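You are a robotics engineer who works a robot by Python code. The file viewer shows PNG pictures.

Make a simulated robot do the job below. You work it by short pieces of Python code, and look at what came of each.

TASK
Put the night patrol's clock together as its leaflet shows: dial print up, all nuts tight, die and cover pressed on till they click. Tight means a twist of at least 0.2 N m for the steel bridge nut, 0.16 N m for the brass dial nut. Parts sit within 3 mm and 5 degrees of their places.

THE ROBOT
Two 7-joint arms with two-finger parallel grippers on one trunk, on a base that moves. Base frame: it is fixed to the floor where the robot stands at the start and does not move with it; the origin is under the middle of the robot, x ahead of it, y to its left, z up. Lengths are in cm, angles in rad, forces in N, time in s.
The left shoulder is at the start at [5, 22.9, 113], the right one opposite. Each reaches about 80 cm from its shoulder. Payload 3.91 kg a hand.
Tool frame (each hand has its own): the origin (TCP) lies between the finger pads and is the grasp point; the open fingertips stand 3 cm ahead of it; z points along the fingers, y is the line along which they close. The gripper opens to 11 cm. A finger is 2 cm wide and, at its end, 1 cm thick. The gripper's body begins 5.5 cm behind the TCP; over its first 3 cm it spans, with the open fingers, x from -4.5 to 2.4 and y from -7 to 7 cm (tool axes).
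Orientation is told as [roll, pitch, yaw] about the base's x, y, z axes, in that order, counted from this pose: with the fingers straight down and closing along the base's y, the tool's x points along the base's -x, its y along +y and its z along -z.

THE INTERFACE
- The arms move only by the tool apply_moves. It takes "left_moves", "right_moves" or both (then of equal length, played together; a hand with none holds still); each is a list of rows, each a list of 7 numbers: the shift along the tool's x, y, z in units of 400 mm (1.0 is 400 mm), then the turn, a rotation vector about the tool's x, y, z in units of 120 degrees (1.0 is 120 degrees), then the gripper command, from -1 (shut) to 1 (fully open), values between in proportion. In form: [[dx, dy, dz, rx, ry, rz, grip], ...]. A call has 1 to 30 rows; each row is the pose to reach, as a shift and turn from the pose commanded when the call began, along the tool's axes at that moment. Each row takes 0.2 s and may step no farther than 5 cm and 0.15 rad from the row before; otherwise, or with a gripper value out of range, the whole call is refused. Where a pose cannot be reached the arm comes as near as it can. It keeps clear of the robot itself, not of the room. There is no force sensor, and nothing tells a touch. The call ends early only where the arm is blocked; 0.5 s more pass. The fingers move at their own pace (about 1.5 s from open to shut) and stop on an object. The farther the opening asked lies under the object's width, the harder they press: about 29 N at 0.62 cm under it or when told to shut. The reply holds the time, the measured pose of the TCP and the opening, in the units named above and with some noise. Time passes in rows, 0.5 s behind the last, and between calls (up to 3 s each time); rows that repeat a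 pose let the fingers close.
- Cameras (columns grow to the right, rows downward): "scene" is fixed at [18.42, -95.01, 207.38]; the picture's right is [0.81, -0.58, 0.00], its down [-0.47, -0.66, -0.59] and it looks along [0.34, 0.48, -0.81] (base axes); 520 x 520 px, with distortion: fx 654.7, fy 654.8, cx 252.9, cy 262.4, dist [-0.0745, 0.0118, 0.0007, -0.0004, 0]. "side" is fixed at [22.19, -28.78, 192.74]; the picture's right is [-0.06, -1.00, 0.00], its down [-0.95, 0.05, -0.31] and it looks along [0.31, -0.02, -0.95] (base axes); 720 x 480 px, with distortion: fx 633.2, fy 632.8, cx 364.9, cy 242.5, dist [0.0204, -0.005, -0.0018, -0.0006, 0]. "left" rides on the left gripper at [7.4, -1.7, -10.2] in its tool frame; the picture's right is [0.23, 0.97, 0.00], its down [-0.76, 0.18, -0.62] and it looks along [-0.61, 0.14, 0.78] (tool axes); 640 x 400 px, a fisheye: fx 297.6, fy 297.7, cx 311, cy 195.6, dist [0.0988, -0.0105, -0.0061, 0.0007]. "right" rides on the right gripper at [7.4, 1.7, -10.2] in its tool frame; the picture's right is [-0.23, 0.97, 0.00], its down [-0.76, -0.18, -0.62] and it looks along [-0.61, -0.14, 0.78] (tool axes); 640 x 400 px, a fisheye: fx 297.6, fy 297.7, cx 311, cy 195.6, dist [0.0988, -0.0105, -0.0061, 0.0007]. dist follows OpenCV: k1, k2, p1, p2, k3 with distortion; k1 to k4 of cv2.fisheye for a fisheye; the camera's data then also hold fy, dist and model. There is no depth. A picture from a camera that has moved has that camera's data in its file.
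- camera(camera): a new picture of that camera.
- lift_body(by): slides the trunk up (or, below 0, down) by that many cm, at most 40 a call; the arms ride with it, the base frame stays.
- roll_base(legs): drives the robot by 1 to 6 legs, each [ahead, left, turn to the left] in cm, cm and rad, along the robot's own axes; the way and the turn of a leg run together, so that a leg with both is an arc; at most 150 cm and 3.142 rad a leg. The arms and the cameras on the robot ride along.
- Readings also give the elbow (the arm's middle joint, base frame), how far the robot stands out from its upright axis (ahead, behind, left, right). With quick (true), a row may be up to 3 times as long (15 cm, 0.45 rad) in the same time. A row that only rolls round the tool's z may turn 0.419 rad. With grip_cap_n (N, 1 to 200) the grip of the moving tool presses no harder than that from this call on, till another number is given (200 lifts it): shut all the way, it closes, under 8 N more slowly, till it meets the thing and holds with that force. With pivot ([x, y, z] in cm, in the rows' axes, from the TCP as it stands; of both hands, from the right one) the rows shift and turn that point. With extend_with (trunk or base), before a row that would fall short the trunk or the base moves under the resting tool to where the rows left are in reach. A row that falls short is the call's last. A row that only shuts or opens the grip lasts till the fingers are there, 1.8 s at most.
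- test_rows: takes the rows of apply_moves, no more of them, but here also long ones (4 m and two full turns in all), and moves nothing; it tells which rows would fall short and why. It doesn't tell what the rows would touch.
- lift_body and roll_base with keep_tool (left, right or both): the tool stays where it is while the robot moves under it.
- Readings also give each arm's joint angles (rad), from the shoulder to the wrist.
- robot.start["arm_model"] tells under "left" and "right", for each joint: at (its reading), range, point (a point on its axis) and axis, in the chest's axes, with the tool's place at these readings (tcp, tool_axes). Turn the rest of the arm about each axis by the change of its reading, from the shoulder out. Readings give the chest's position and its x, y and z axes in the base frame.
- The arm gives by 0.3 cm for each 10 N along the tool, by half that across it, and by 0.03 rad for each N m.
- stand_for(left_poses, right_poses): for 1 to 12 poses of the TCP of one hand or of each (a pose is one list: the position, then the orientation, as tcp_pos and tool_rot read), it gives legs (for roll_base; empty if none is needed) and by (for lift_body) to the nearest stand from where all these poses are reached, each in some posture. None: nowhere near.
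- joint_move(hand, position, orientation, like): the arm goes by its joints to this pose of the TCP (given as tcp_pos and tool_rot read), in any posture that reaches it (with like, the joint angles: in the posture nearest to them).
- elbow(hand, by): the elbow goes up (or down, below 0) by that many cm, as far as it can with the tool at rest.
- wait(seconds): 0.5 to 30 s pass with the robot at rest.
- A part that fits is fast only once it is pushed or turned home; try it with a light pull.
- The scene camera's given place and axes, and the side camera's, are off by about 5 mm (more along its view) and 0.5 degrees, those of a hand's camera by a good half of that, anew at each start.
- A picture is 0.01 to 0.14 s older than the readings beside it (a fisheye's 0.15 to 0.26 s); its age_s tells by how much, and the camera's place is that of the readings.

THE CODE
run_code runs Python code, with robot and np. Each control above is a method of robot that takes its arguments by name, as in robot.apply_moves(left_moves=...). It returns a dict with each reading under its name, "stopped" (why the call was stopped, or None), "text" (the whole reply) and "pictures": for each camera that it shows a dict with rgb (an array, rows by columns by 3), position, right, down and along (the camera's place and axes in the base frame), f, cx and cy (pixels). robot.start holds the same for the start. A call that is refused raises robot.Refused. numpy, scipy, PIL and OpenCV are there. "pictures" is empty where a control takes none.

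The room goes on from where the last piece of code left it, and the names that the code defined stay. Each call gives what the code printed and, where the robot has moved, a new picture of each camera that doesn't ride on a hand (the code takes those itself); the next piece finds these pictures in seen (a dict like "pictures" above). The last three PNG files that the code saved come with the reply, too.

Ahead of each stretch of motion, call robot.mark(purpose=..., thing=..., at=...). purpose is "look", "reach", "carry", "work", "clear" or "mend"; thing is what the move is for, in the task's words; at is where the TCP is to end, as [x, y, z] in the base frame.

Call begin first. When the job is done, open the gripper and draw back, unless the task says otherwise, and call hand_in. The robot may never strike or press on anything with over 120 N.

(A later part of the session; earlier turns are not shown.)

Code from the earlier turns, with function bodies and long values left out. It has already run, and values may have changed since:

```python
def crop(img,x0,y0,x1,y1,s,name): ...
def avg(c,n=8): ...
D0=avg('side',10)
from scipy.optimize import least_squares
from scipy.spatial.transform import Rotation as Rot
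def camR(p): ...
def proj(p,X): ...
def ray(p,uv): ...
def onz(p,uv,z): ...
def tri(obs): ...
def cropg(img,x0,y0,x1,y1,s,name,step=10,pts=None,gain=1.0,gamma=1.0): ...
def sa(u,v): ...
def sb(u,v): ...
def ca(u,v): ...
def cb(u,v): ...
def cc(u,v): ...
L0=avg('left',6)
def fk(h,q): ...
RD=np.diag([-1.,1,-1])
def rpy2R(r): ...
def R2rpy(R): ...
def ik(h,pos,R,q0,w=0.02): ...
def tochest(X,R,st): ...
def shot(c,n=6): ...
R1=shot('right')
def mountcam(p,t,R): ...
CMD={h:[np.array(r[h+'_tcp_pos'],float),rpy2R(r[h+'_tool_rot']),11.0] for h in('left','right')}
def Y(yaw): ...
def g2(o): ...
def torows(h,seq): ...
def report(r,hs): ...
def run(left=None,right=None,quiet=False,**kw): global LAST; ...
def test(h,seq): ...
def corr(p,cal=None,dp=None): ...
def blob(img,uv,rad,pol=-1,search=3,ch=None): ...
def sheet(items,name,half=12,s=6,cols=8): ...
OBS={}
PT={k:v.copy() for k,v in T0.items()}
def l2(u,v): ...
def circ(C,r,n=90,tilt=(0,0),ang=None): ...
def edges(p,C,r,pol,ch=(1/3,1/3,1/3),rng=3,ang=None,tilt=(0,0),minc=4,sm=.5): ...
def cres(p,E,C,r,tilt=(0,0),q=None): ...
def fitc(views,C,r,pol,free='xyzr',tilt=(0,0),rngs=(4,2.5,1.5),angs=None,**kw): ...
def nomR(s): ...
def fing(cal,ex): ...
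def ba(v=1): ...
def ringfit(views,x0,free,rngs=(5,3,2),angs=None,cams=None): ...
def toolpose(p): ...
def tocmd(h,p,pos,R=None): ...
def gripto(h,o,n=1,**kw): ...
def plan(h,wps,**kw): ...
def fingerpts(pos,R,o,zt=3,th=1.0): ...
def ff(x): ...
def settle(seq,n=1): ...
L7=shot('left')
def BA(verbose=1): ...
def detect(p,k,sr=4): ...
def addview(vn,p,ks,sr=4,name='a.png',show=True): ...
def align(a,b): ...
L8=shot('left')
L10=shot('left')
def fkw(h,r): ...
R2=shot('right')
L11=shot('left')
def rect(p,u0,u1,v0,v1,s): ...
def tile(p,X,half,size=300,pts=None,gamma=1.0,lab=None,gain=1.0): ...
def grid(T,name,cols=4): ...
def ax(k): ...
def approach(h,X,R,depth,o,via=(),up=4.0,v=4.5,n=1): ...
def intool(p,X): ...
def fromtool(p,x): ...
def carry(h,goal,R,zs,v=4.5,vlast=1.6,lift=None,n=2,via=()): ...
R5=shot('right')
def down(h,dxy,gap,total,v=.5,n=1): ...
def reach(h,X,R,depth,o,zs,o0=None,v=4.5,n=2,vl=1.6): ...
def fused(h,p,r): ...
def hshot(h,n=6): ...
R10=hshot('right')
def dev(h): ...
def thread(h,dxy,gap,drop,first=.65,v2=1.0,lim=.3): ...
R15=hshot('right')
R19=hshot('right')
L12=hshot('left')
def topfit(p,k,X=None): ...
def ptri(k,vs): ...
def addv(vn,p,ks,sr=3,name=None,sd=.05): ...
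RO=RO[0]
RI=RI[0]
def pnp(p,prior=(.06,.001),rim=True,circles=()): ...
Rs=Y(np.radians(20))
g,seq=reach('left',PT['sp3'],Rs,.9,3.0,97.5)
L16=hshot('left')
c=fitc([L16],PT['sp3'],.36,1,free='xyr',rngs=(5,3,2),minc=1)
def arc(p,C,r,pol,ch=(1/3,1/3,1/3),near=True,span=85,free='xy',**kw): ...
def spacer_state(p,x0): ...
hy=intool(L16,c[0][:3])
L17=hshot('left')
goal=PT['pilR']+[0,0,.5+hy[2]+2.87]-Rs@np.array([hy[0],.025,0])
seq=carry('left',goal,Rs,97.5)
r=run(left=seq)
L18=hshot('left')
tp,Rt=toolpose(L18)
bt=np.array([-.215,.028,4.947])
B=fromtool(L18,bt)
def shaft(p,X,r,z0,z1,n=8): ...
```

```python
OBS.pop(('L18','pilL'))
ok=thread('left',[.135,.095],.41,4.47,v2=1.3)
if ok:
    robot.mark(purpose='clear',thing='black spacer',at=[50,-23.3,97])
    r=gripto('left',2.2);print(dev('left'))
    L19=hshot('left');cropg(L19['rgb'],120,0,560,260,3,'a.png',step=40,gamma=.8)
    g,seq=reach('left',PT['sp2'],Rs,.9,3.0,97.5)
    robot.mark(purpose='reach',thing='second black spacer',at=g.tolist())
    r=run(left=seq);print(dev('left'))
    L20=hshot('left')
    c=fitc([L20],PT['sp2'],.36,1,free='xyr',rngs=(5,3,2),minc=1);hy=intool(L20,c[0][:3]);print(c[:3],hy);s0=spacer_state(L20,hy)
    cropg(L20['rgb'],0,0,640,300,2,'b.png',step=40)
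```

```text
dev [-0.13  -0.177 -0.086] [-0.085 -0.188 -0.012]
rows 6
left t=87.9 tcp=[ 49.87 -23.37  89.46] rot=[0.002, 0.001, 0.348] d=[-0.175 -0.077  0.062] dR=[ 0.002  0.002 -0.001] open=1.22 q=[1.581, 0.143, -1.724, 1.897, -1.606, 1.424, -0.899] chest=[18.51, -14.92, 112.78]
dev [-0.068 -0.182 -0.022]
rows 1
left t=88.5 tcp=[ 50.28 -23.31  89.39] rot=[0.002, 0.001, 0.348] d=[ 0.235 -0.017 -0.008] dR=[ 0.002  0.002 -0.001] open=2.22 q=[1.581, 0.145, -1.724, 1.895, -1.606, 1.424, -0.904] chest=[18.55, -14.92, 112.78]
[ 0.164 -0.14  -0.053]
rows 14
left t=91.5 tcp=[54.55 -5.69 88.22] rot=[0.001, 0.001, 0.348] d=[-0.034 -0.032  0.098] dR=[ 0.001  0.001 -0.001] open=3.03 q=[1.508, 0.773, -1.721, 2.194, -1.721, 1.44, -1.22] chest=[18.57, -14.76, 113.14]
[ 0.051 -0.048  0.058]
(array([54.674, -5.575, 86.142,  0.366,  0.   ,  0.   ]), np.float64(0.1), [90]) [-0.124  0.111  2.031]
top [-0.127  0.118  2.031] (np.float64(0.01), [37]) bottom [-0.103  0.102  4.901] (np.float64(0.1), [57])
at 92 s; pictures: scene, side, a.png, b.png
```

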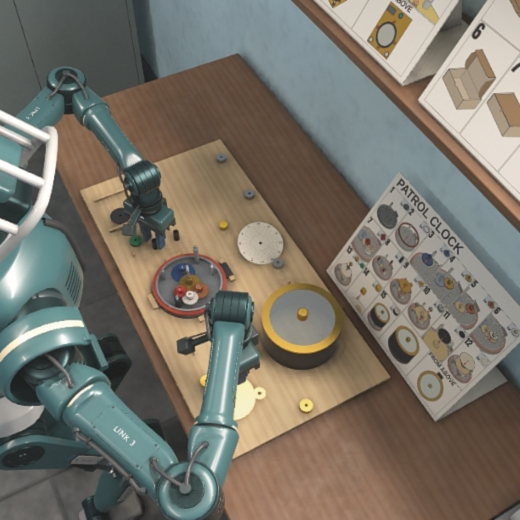

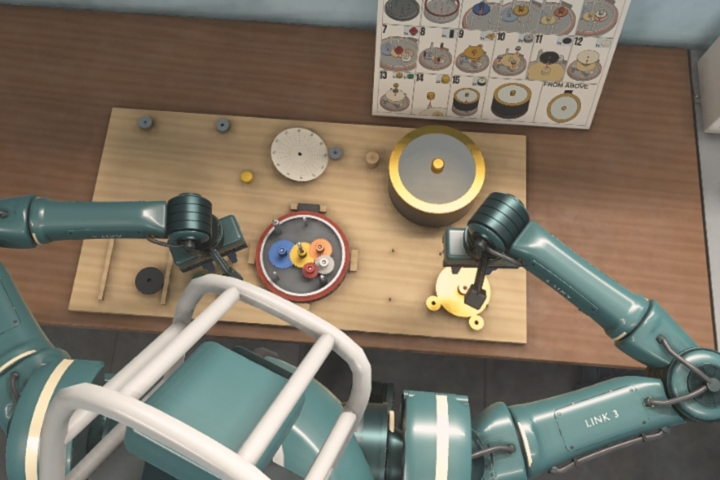

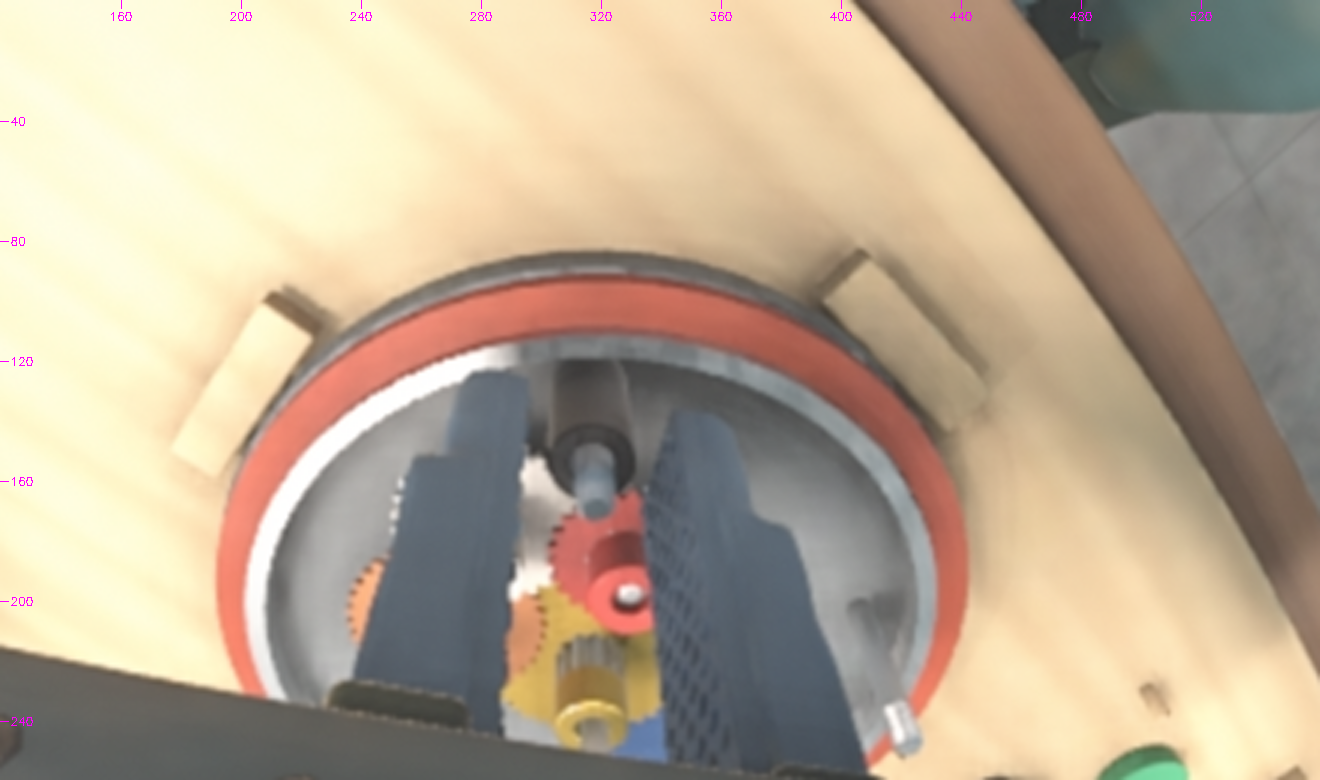

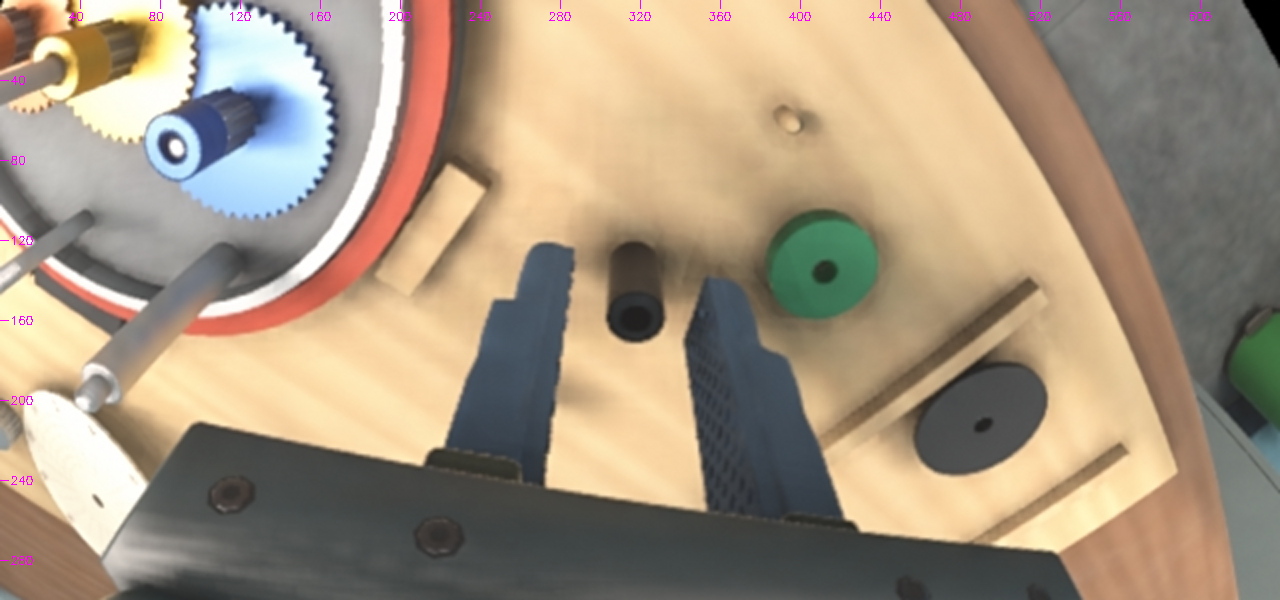

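```python
def closeat(h,dy,dx=0.,dz=0.,**kw):
    p=CMD[h][0]+CMD[h][1]@np.array([dx,dy,dz]);return run(**{h:[(p,CMD[h][1],CMD[h][2]),(p,CMD[h][1],0.0)] if max(abs(dy),abs(dx),abs(dz))>.05 else [(CMD[h][0],CMD[h][1],0.0)]},**kw)
addv('L20',L20,['p1','green','black','dial','sp2']);pnp(L20);hy=intool(L20,fitc([L20],PT['sp2'],.36,1,free='xyr',rngs=(5,3,2),minc=1)[0][:3]);print(hy)
r=closeat('left',hy[1]-.025);assert r['left_opening']>1.0
L21=hshot('left');s1=spacer_state(L21,[hy[0],.025,hy[2]])
goal=PT['pilL']+[.05,.1,.5+hy[2]+2.87]-Rs@np.array([hy[0],.025,0])
seq=carry('left',goal,Rs,96.5)
robot.mark(purpose='carry',thing='second black spacer',at=[goal[0],goal[1],89.3])
r=run(left=seq);print(dev('left'))
L22=hshot('left');s2=spacer_state(L22,[hy[0],.025,hy[2]])
cropg(L22['rgb'],0,0,640,300,2,'b.png',step=40)
addv('L22',L22,['p2','p3','p4','pilR','arbor','pilF','green','black'],name='a.png');pnp(L22)
bt=(s2[1]+s2[0])/2;bt[2]=s2[1][2];B=fromtool(L22,bt);print(bt,B,PT['pilL']-B)
```

```text
pnp dp [-0.071 -0.065 -0.032] [ 0.687  0.368 -0.836] rms 0.23 [] [(33, np.float64(0.12)), (31, np.float64(0.15))]
[-0.106  0.106  2.   ]
rows 2
left t=92.4 tcp=[54.6  -5.58 88.26] rot=[0.001, 0.001, 0.348] d=[0.043 0.001 0.138] dR=[ 0.001  0.001 -0.001] open=1.2 q=[1.508, 0.778, -1.723, 2.197, -1.723, 1.44, -1.222] chest=[18.56, -14.76, 113.14]
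top [-0.051  0.002  2.   ] (np.float64(0.1), [35]) bottom [-0.037  0.004  4.87 ] (np.float64(0.1), [55])
rows 11
left t=94.7 tcp=[ 51.17 -15.21  93.67] rot=[0.001, 0.001, 0.348] d=[-0.043  0.028 -0.12 ] dR=[ 0.001  0.001 -0.001] open=1.19 q=[1.642, 0.433, -1.646, 2.122, -1.539, 1.499, -0.969] chest=[18.48, -14.8, 112.94]
[-0.012  0.039 -0.065]
top [-0.057  0.025  2.   ] (np.float64(0.1), [34]) bottom [-0.031  0.002  4.87 ] (np.float64(0.2), [54])
pnp dp [0.016 0.02  0.084] [ 0.361 -0.177  0.688] rms 0.15 [] [(66, np.float64(0.11)), (72, np.float64(0.1))]
[-0.044  0.014  4.87 ] [ 51.239 -15.16   88.937] [ 0.014 -0.118 -0.516]
at 95 s; pictures: scene, side, b.png, a.png
```

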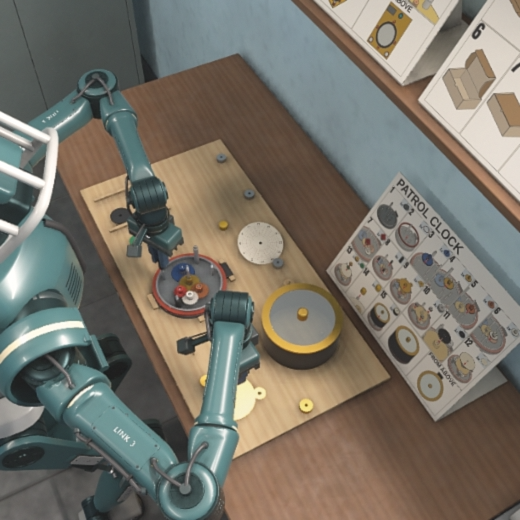

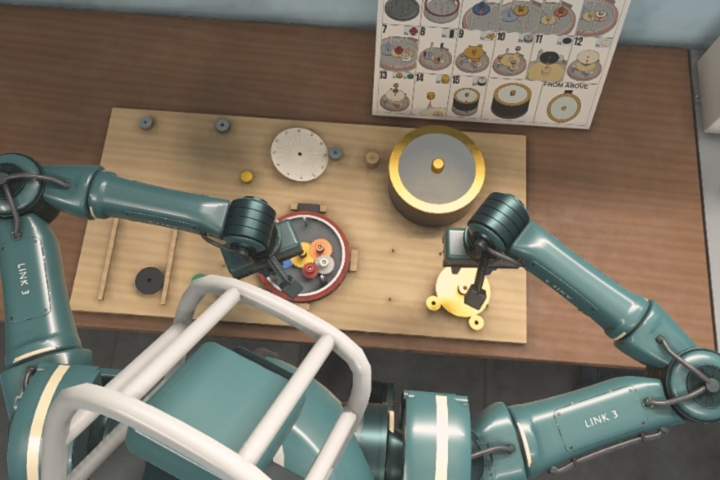

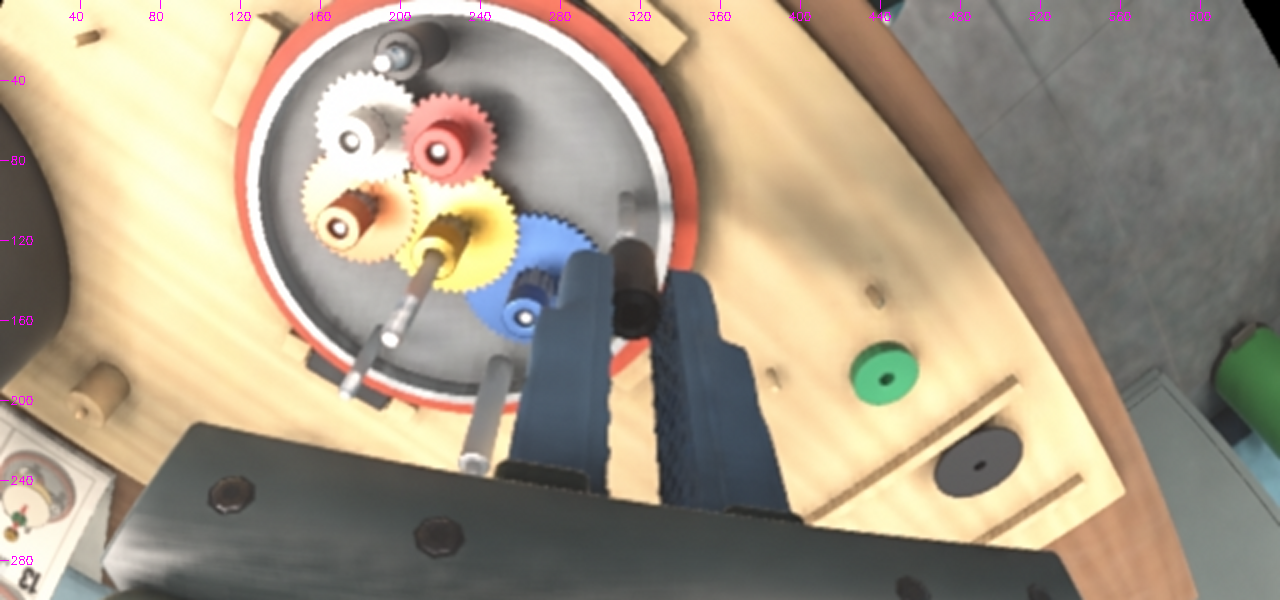

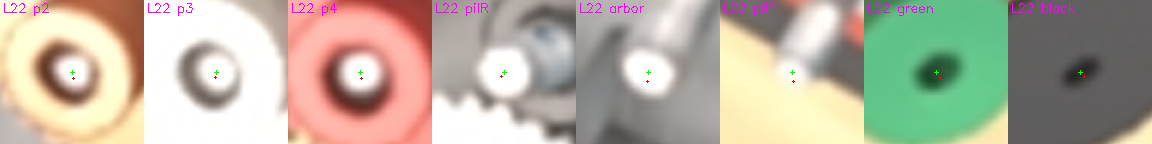

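```python
B=fromtool(L22,[-.06,.014,4.9]);d=PT['pilL']-B;print(d)
ok=thread('left',d[:2],-d[2],B[2]-84.37,v2=1.3)
if ok:
    robot.mark(purpose='clear',thing='second black spacer',at=[51.2,-15.3,95])
    r=gripto('left',2.2);print(dev('left'))
    L23=hshot('left');cropg(L23['rgb'],100,0,540,260,3,'a.png',step=40,gamma=.8)
    g,seq=reach('left',PT['sp1'],Rs,.9,3.0,96)
    robot.mark(purpose='reach',thing='third black spacer',at=g.tolist())
    r=run(left=seq);print(dev('left'))
    L24=hshot('left')
    c=fitc([L24],PT['sp1'],.36,1,free='xyr',rngs=(5,3,2),minc=1);hy=intool(L24,c[0][:3]);print(c[:3],hy);s0=spacer_state(L24,hy)
    cropg(L24['rgb'],0,0,640,300,2,'b.png',step=40)
```

```text
[-0.    -0.124 -0.486]
dev [-0.012  0.039 -0.065] [-0.012 -0.026  0.066]
rows 6
left t=97.2 tcp=[ 51.14 -15.4   89.34] rot=[-0.001, 0.001, 0.348] d=[-0.072 -0.038  0.086] dR=[-0.001  0.001 -0.001] open=1.19 q=[1.562, 0.421, -1.721, 2.107, -1.656, 1.442, -0.962] chest=[18.48, -14.79, 112.93]
dev [-0.043  0.003  0.115]
rows 1
left t=97.7 tcp=[ 51.14 -15.41  89.33] rot=[-0.001, 0.001, 0.348] d=[-0.072 -0.048  0.076] dR=[-0.001  0.001 -0.001] open=2.21 q=[1.562, 0.421, -1.721, 2.107, -1.658, 1.442, -0.962] chest=[18.47, -14.8, 112.94]
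[-0.024 -0.012  0.119]
rows 12
left t=100.3 tcp=[60.03 -6.44 88.15] rot=[-0.002, 0.0, 0.351] d=[ 0.002 -0.046  0.037] dR=[-0.002 -0.001  0.002] open=3.02 q=[1.525, 0.721, -1.71, 1.99, -1.672, 1.428, -1.375] chest=[18.41, -14.74, 113.05]
[-0.028 -0.045  0.109]
(array([60.074, -6.324, 86.133,  0.365,  0.   ,  0.   ]), np.float64(0.11), [90]) [-0.096  0.083  2.038]
top [-0.104  0.08   2.038] (np.float64(0.1), [37]) bottom [-0.069  0.07   4.908] (np.float64(0.1), [57])
at 100 s; pictures: scene, side, a.png, b.png
```

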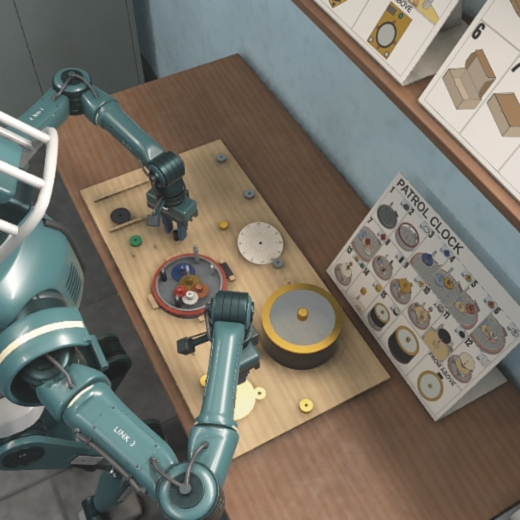

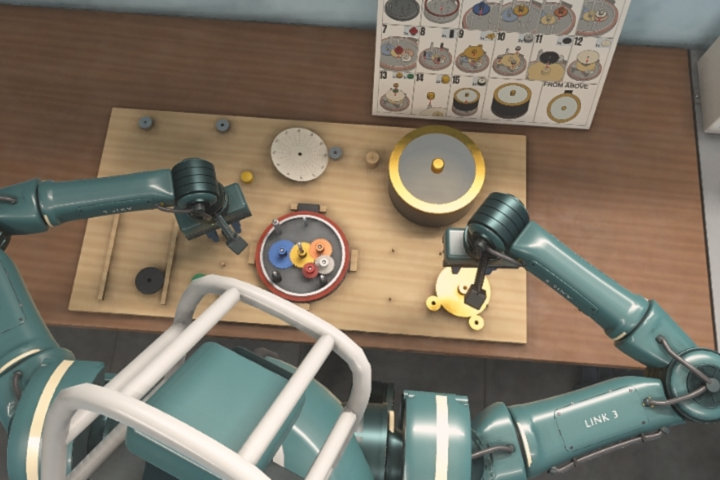

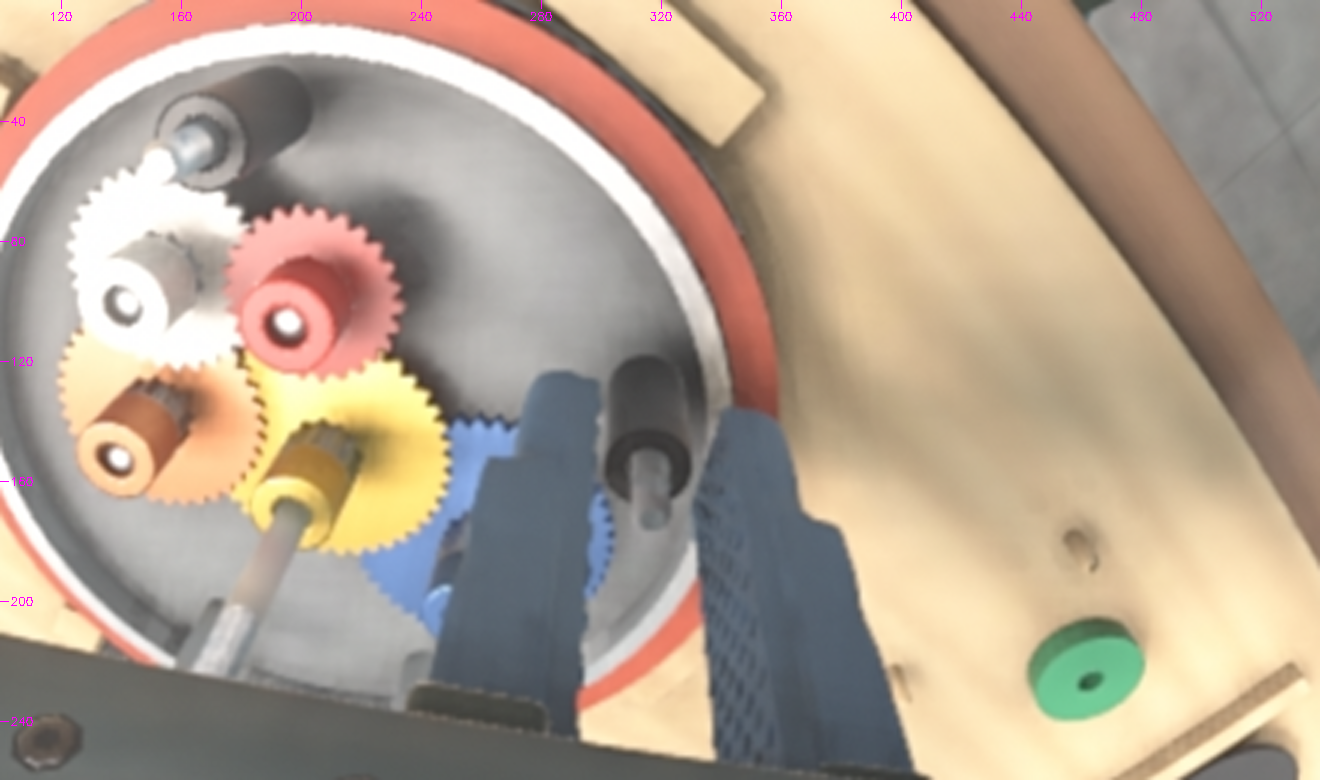

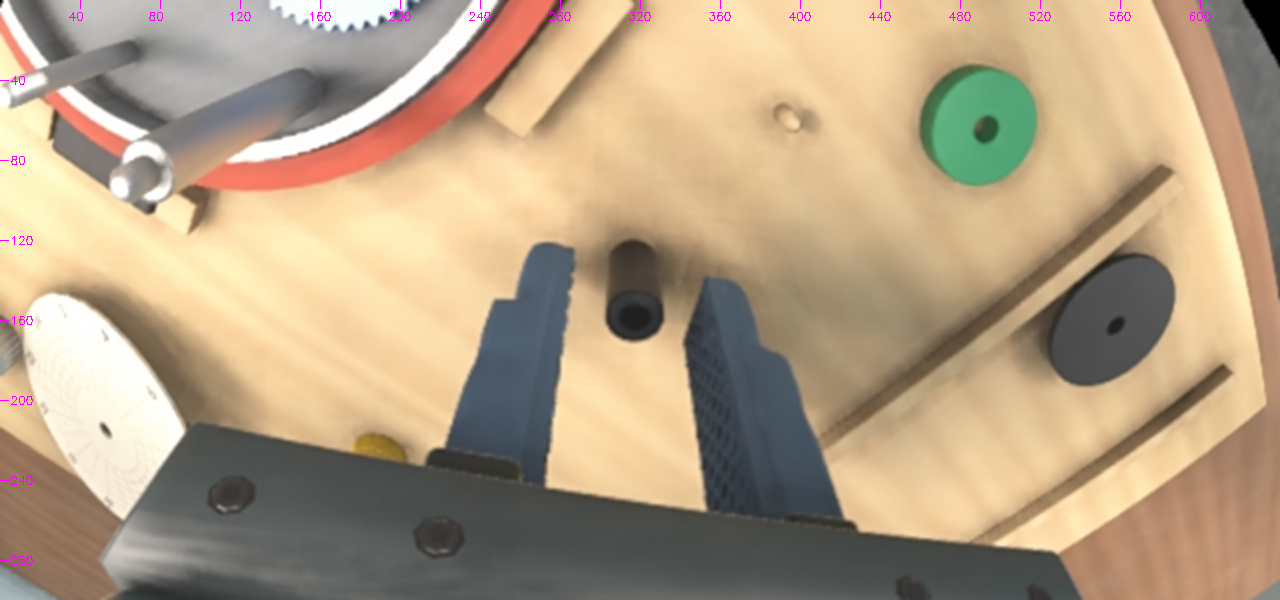

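```python
addv('L24',L24,['green','black','dial','sp1']);pnp(L24);hy=intool(L24,fitc([L24],PT['sp1'],.36,1,free='xyr',rngs=(5,3,2),minc=1)[0][:3]);print(hy)
r=closeat('left',0);assert r['left_opening']>1.0
L25=hshot('left');s1=spacer_state(L25,[hy[0],.025,hy[2]])
goal=PT['pilF']+[0,0.03,.5+hy[2]+2.87]-Rs@np.array([hy[0],.025,0])
seq=carry('left',goal,Rs,98.8)
robot.mark(purpose='carry',thing='third black spacer',at=[goal[0],goal[1],89.3])
r=run(left=seq);print(dev('left'))
L26=hshot('left');s2=spacer_state(L26,[hy[0],.025,hy[2]])
cropg(L26['rgb'],0,0,640,300,2,'b.png',step=40)
addv('L26',L26,['p1','p2','arbor','green','black','dial','nut3'],name='a.png');pnp(L26)
bt=(s2[1]+s2[0])/2;bt[2]=s2[1][2];B=fromtool(L26,bt);print(bt,B,PT['pilF']-B)
```

```text
pnp dp [ 0.    -0.049 -0.057] [-0.767 -0.333  1.5  ] rms 0.23 [] [(24, np.float64(0.4)), (23, np.float64(0.18))]
[-0.062  0.073  1.98 ]
rows 1
left t=101.1 tcp=[60.03 -6.45 88.16] rot=[-0.002, 0.0, 0.351] d=[ 0.002 -0.056  0.047] dR=[-0.002 -0.001  0.002] open=1.24 q=[1.525, 0.721, -1.71, 1.99, -1.672, 1.428, -1.375] chest=[18.4, -14.74, 113.05]
top [-0.038  0.013  1.98 ] (np.float64(0.1), [33]) bottom [-0.019 -0.001  4.85 ] (np.float64(0.1), [54])
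rows 14
left t=104.0 tcp=[ 60.74 -20.79  93.74] rot=[-0.002, 0.0, 0.351] d=[-0.143 -0.131 -0.038] dR=[-0.002 -0.001  0.002] open=1.24 q=[1.627, 0.265, -1.651, 1.66, -1.522, 1.501, -1.264] chest=[18.43, -14.75, 113.14]
[-0.155 -0.051 -0.07 ]
top [-0.04   0.021  1.98 ] (np.float64(0.1), [34]) bottom [-0.032  0.015  4.85 ] (np.float64(0.1), [55])
drop dial
pnp dp [ 0.    -0.019 -0.06 ] [ 0.594 -0.185 -0.619] rms 0.21 [] [(42, np.float64(0.2)), (44, np.float64(0.2))]
[-0.036  0.018  4.85 ] [ 60.798 -20.715  88.828] [ 0.134  0.07  -0.4  ]
at 104 s; pictures: scene, side, b.png, a.png
```

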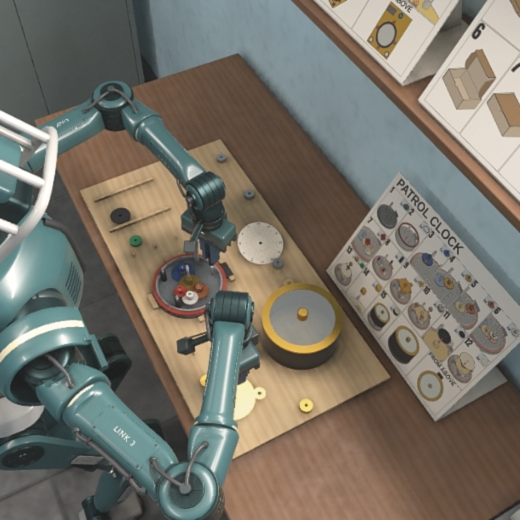

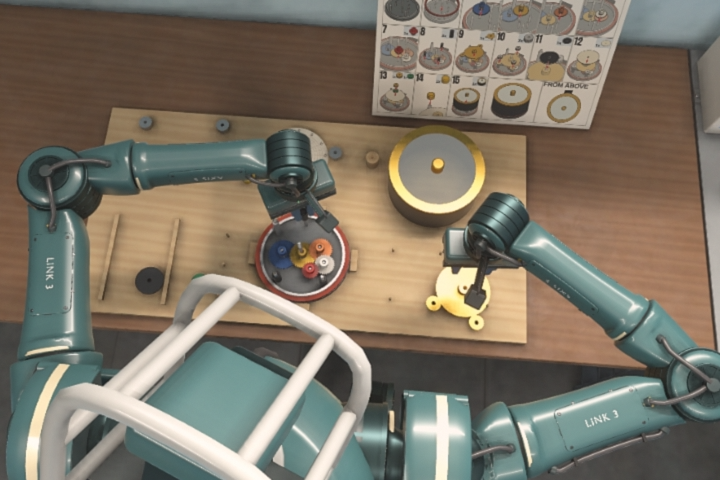

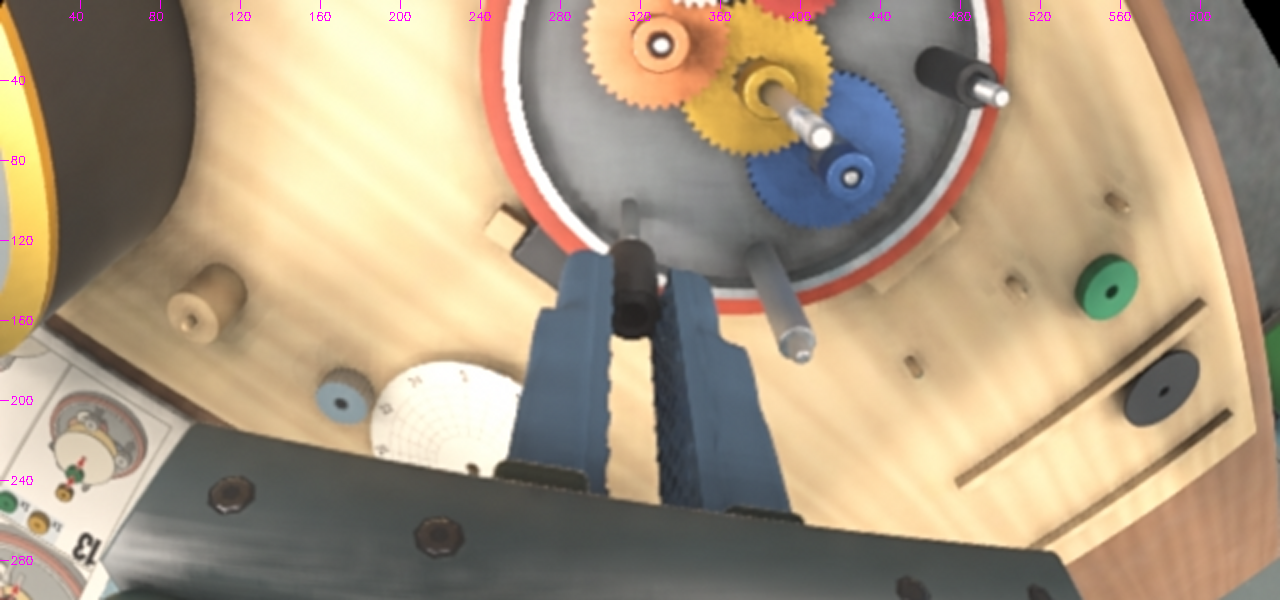

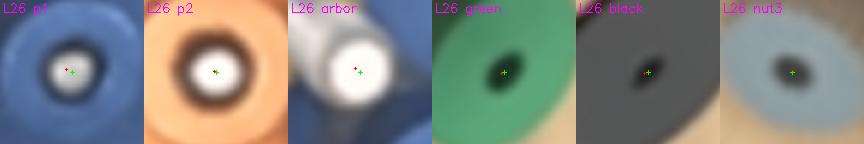

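```python
ok=thread('left',[.125,.068],.40,88.828-84.37,v2=1.3)
if ok:
    robot.mark(purpose='clear',thing='third black spacer',at=[61,-20.6,97])
    r=gripto('left',2.2);print(dev('left'))
L27=hshot('left');cropg(L27['rgb'],160,0,600,260,3,'a.png',step=40,gamma=.8)
R22=hshot('right');cropg(R22['rgb'],200,0,420,180,5,'b.png',step=20,gamma=1.5)
S8=shot('scene');D10=shot('side')
grid([tile(p,PT['bridge'],9,500,gamma=1.4) for p in(D0,D10,S8)],'c.png',3)
```

```text
dev [-0.155 -0.051 -0.07 ] [-0.086 -0.028  0.03 ]
rows 6
left t=106.5 tcp=[ 61.1  -20.74  89.48] rot=[0.0, 0.002, 0.351] d=[ 0.092 -0.149  0.16 ] dR=[-0.001  0.002  0.002] open=1.19 q=[1.557, 0.26, -1.702, 1.642, -1.592, 1.438, -1.269] chest=[18.41, -14.75, 113.14]
dev [-0.038 -0.039  0.128]
rows 1
left t=107.1 tcp=[ 61.19 -20.54  89.45] rot=[0.0, 0.002, 0.351] d=[0.182 0.051 0.13 ] dR=[-0.001  0.002  0.002] open=2.24 q=[1.557, 0.262, -1.702, 1.642, -1.593, 1.436, -1.271] chest=[18.42, -14.75, 113.13]
[0.048 0.043 0.109]
at 107 s; pictures: scene, side, a.png, b.png, c.png
```

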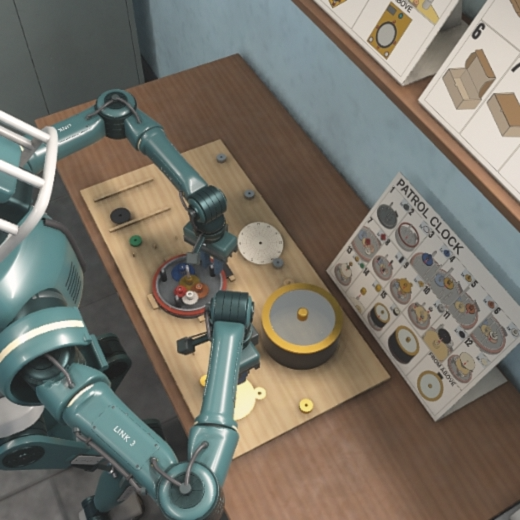

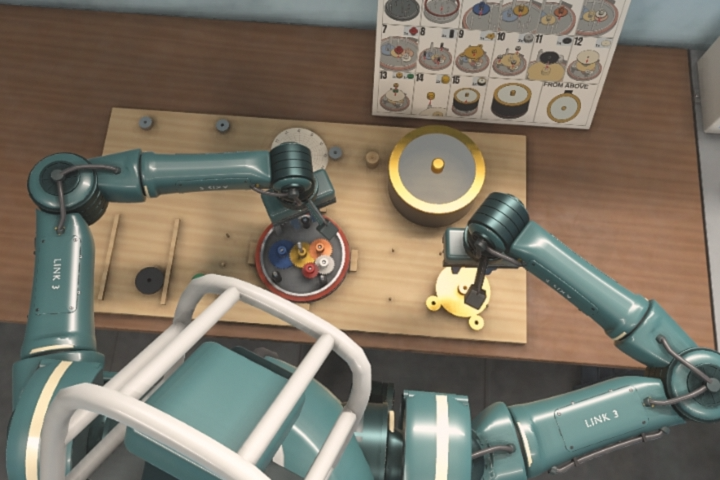

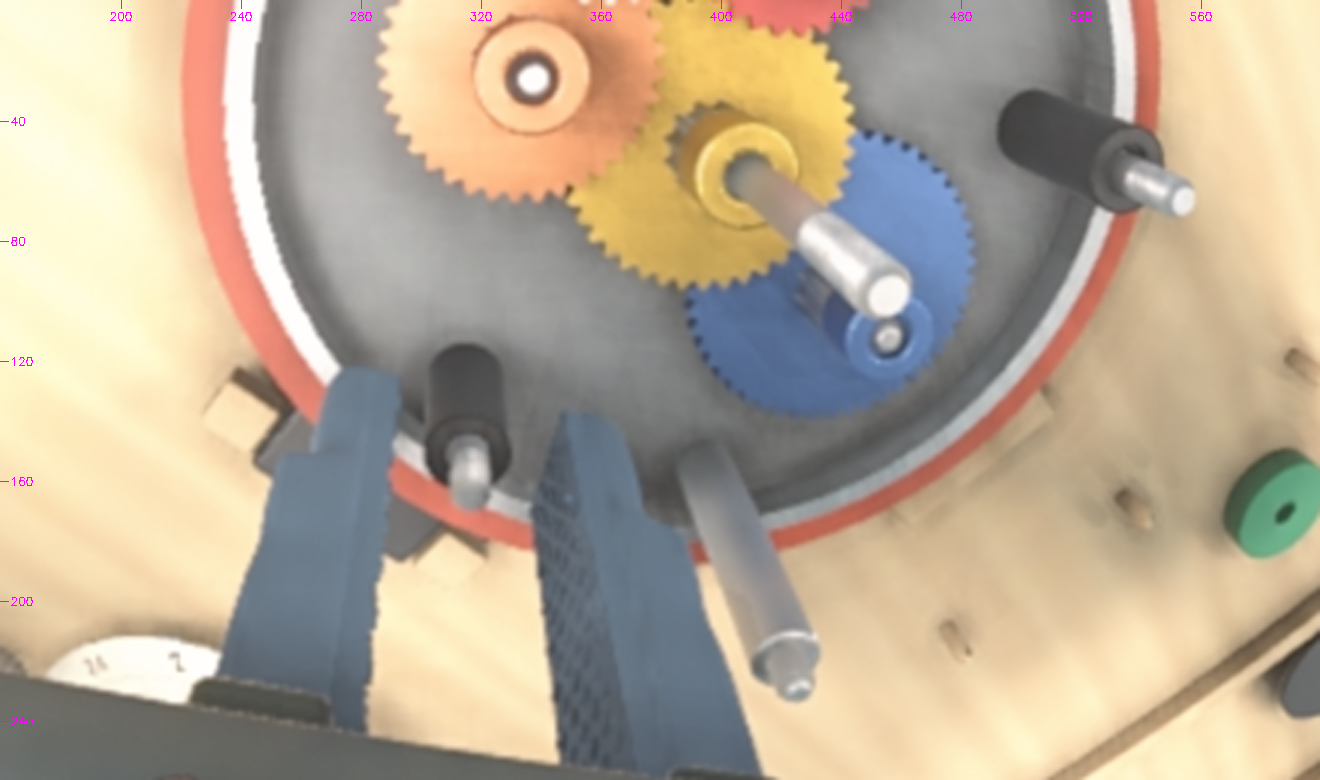

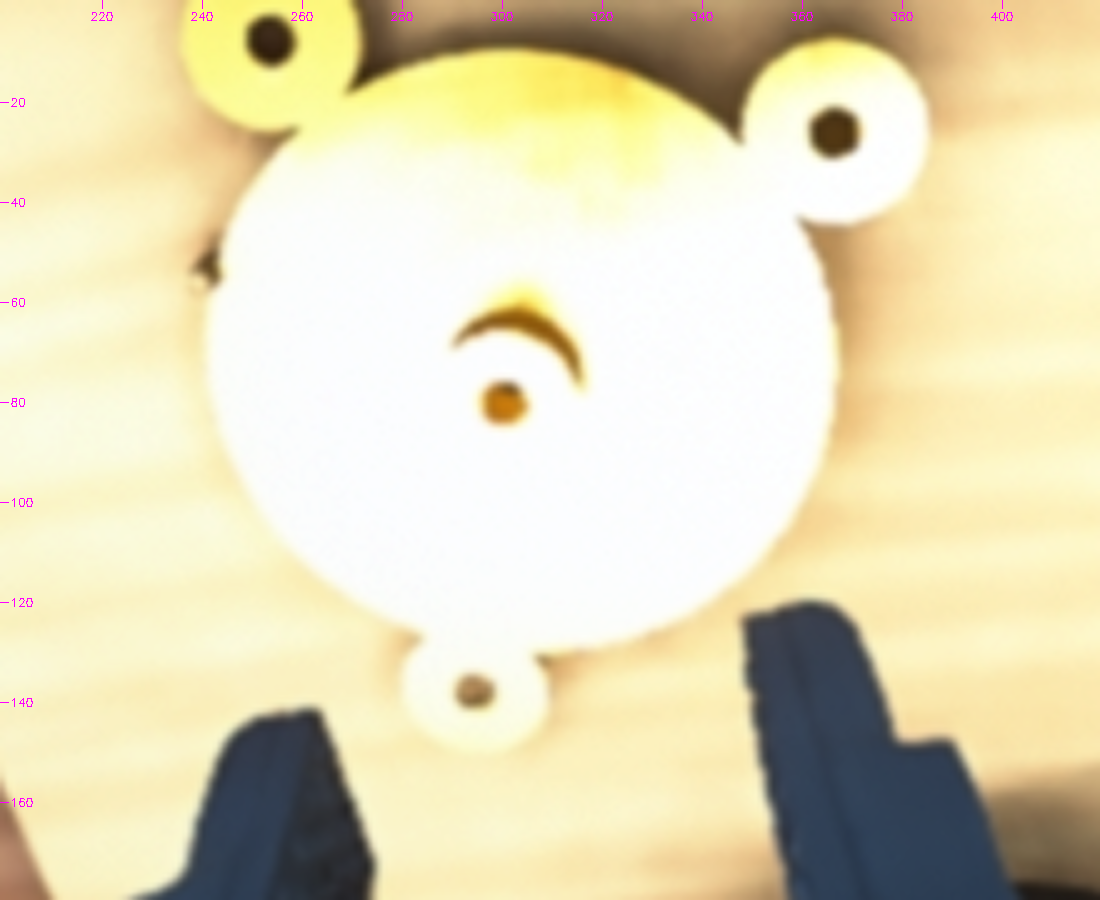

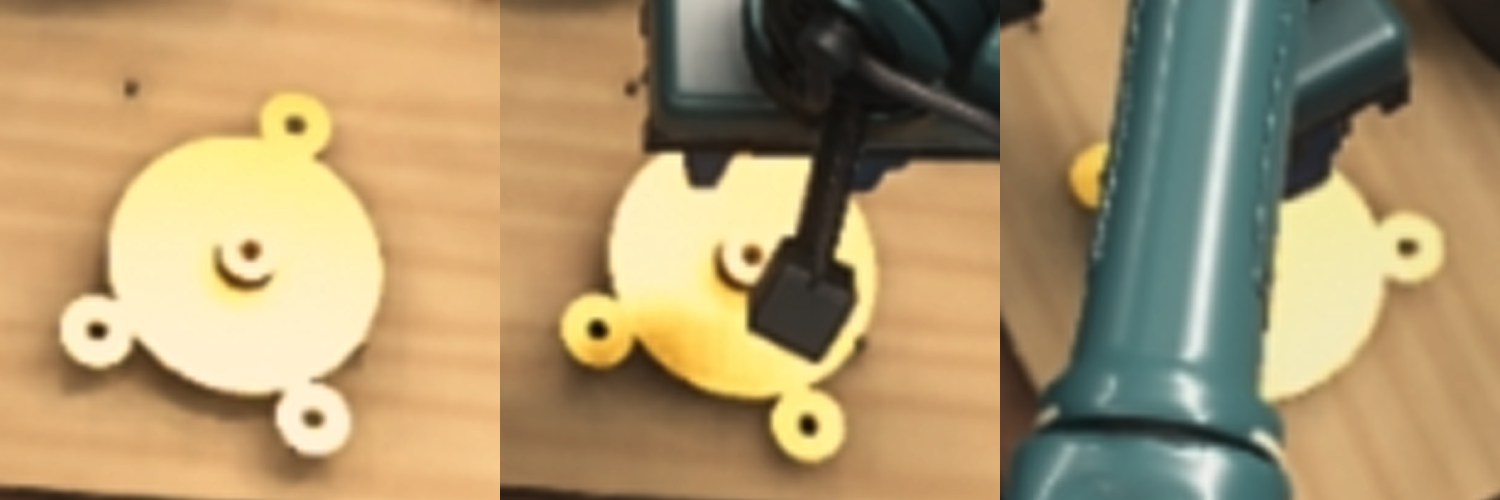

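```python
E3=np.array([PT[k] for k in('brA','brB','brC')]);n=np.cross(E3[1]-E3[0],E3[2]-E3[0]);n/=np.linalg.norm(n);n*=np.sign(n[2])
hh=(PT['bridge']-E3[0])@n;O=PT['bridge']-n*hh;ex=E3[0]-O;ex/=np.linalg.norm(ex);Rb0=np.array([ex,np.cross(n,ex),n]).T
print('hub height',hh,'n',n,(E3-O)@Rb0)
P3=np.array([PT[k] for k in('pilF','pilL','pilR')])-PT['arbor'];P3[:,2]=0;aF=np.arctan2(P3[0,1],P3[0,0]);P3l=P3@Rot.from_euler('z',aF).as_matrix();print(np.degrees(aF),P3l)
BM={'brA':P3l[0],'brB':P3l[1],'brC':P3l[2],'bridge':np.array([0,0,hh])}
def bridgefit(obs,x0,free=range(6),tiltprior=None):
    x=np.array(x0,float);free=list(free)
    def f(y):
        z=x.copy();z[free]=y;R=Rot.from_rotvec([z[3],z[4],0]).as_matrix()@Rot.from_euler('z',z[5]).as_matrix()
        return np.concatenate([(proj(corr(p),z[:3]+R@BM[k])[0]-uv) for p,k,uv in obs])
    s=least_squares(f,x[free]);x[free]=s.x;print('bridge',x,np.degrees(x[5]),'res',s.fun.round(1));return x,Rot.from_rotvec([x[3],x[4],0]).as_matrix()@Rot.from_euler('z',x[5]).as_matrix()
R22['dp']=np.zeros(6);addv('R22',R22,['dial','p2','p3']);pnp(R22)
def b5(u,v): return (200+(u+.5)/5-.5,(v+.5)/5-.5)
ob=[(R22,k,blob(R22['rgb'],b5(*uv),rr_,-1,2)) for k,uv,rr_ in(('brC',(271,40),4.5),('brB',(834,132),4.5),('brA',(474,691),3.5),('bridge',(504,402),4))]
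ob+=[(D10,k,blob(D10['rgb'],proj(corr(D10),PT[k])[0],1.8,-1,2.5)) for k in('brB','brC')]+[(S8,'brA',blob(S8['rgb'],proj(corr(S8),PT['brA'])[0],1.8,-1,2.5))]
xb,Rb1=bridgefit(ob,np.r_[O,0,.1,-.45])
print('hub',fitc([R2,R5,R10,R15,R19,L0,R1],PT['bridge'],1.1,0,tilt=(-n[1],n[0]),free='r',rngs=(2,1.5))[:3])
grid([tile(p,PT['bridge'],3,400,gamma=1.2,pts=np.vstack([circ(PT['bridge']-n*z,1.1,20,tilt=(-n[1],n[0])) for z in(0,hh)])) for p in(R15,R19,R2)],'a.png',3)
```

```text
hub height 1.1762089130219786 n [ 0.108 -0.031  0.994] [[ 5.787  0.     0.   ]
 [-4.514  4.011  0.   ]
 [-4.616 -4.089  0.   ]]
-7.801319291178473 [[ 5.819 -0.     0.   ]
 [-4.499  4.003  0.   ]
 [-4.594 -4.115  0.   ]]
drop p3
pnp dp [ 0.041 -0.043  0.01 ] [-0.101 -0.214 -0.273] rms 0.17 [] [(50, np.float64(0.22)), (55, np.float64(0.21))]
bridge [ 47.306 -47.759  84.146   0.126   0.015  -0.456] -26.13742818538501 res [ 0.1 -0.1 -0.   0.   0.1  0.1  0.   0.2  0.1  0.2  0.   0.1 -0.   0.2]
hub (array([ 47.466, -47.799,  85.582,   1.103,   0.031,   0.108]), np.float64(0.21), [32, 0, 49, 42, 48, 68, 29])
at 107 s; pictures: a.png
```

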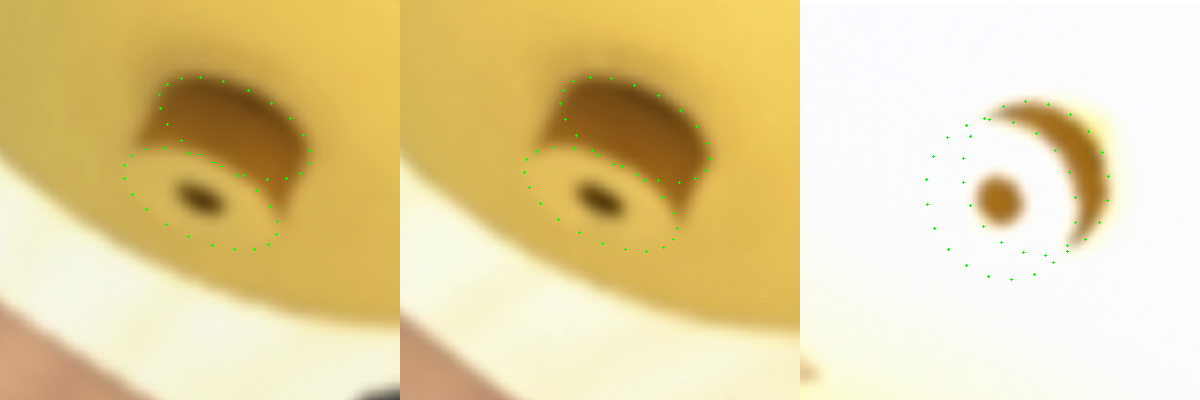

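```python
Rbt=Rb1@RD
hub=xb[:3]+Rb1[:,2]*hh
g,seqR=approach('right',hub,Rbt,1.0,4.0,up=4,v=3,n=2)
p0=CMD['left'][0].copy()
seqL=plan('left',[(np.r_[p0[:2],96.5],None,None,3.5),(np.r_[PT['nut2'][:2]+[-2,1],95],Y(np.radians(100)),4.4,4.5)],blend=2)
test('left',seqL);test('right',seqR)
robot.mark(purpose='reach',thing='brass bridge',at=g.tolist())
r=run(left=seqL,right=seqR);print(dev('right'))
R23=hshot('right');L28=hshot('left')
cropg(R23['rgb'],0,0,640,300,2,'a.png',step=40,gamma=1.3);cropg(L28['rgb'],0,0,640,300,2,'b.png',step=40)
def bobs(p,x,R,ks=('brA','brB','brC','bridge'),sr=4):
    o=[]
    for k in ks:
        X=x[:3]+R@BM[k];uv=proj(corr(p),X)[0];c=blob(p['rgb'],uv,.34*p['f']/np.linalg.norm(X-p['position']),-1,sr);o.append((p,k,c))
    return o
ob=bobs(R23,xb,Rb1);print([o[2] for o in ob])
```

```text
test 15 every row is in reach
test 10 every row is in reach
rows 15
left t=110.5 tcp=[79.87 -4.47 94.95] rot=[0.004, 0.006, 1.745] d=[-0.206 -0.074 -0.05 ] dR=[-0.007  0.003 -0.   ] open=4.43 q=[1.623, 0.445, -1.646, 1.058, -1.497, 1.546, -0.649] chest=[18.42, -14.74, 113.14]
right t=110.5 tcp=[ 47.2  -48.08  87.32] rot=[0.106, 0.067, -0.452] d=[-0.153  0.063  0.142] dR=[-0.001 -0.002  0.001] open=4.01 q=[1.429, 1.36, -1.677, 2.222, -1.641, 1.321, -1.967] chest=[18.42, -14.74, 113.14]
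[-0.193  0.057  0.126]
[array([331.766, 227.286]), array([378.752,  41.146]), array([200.695,  82.216]), array([311.285, 160.41 ])]
at 110 s; pictures: scene, side, a.png, b.png
```

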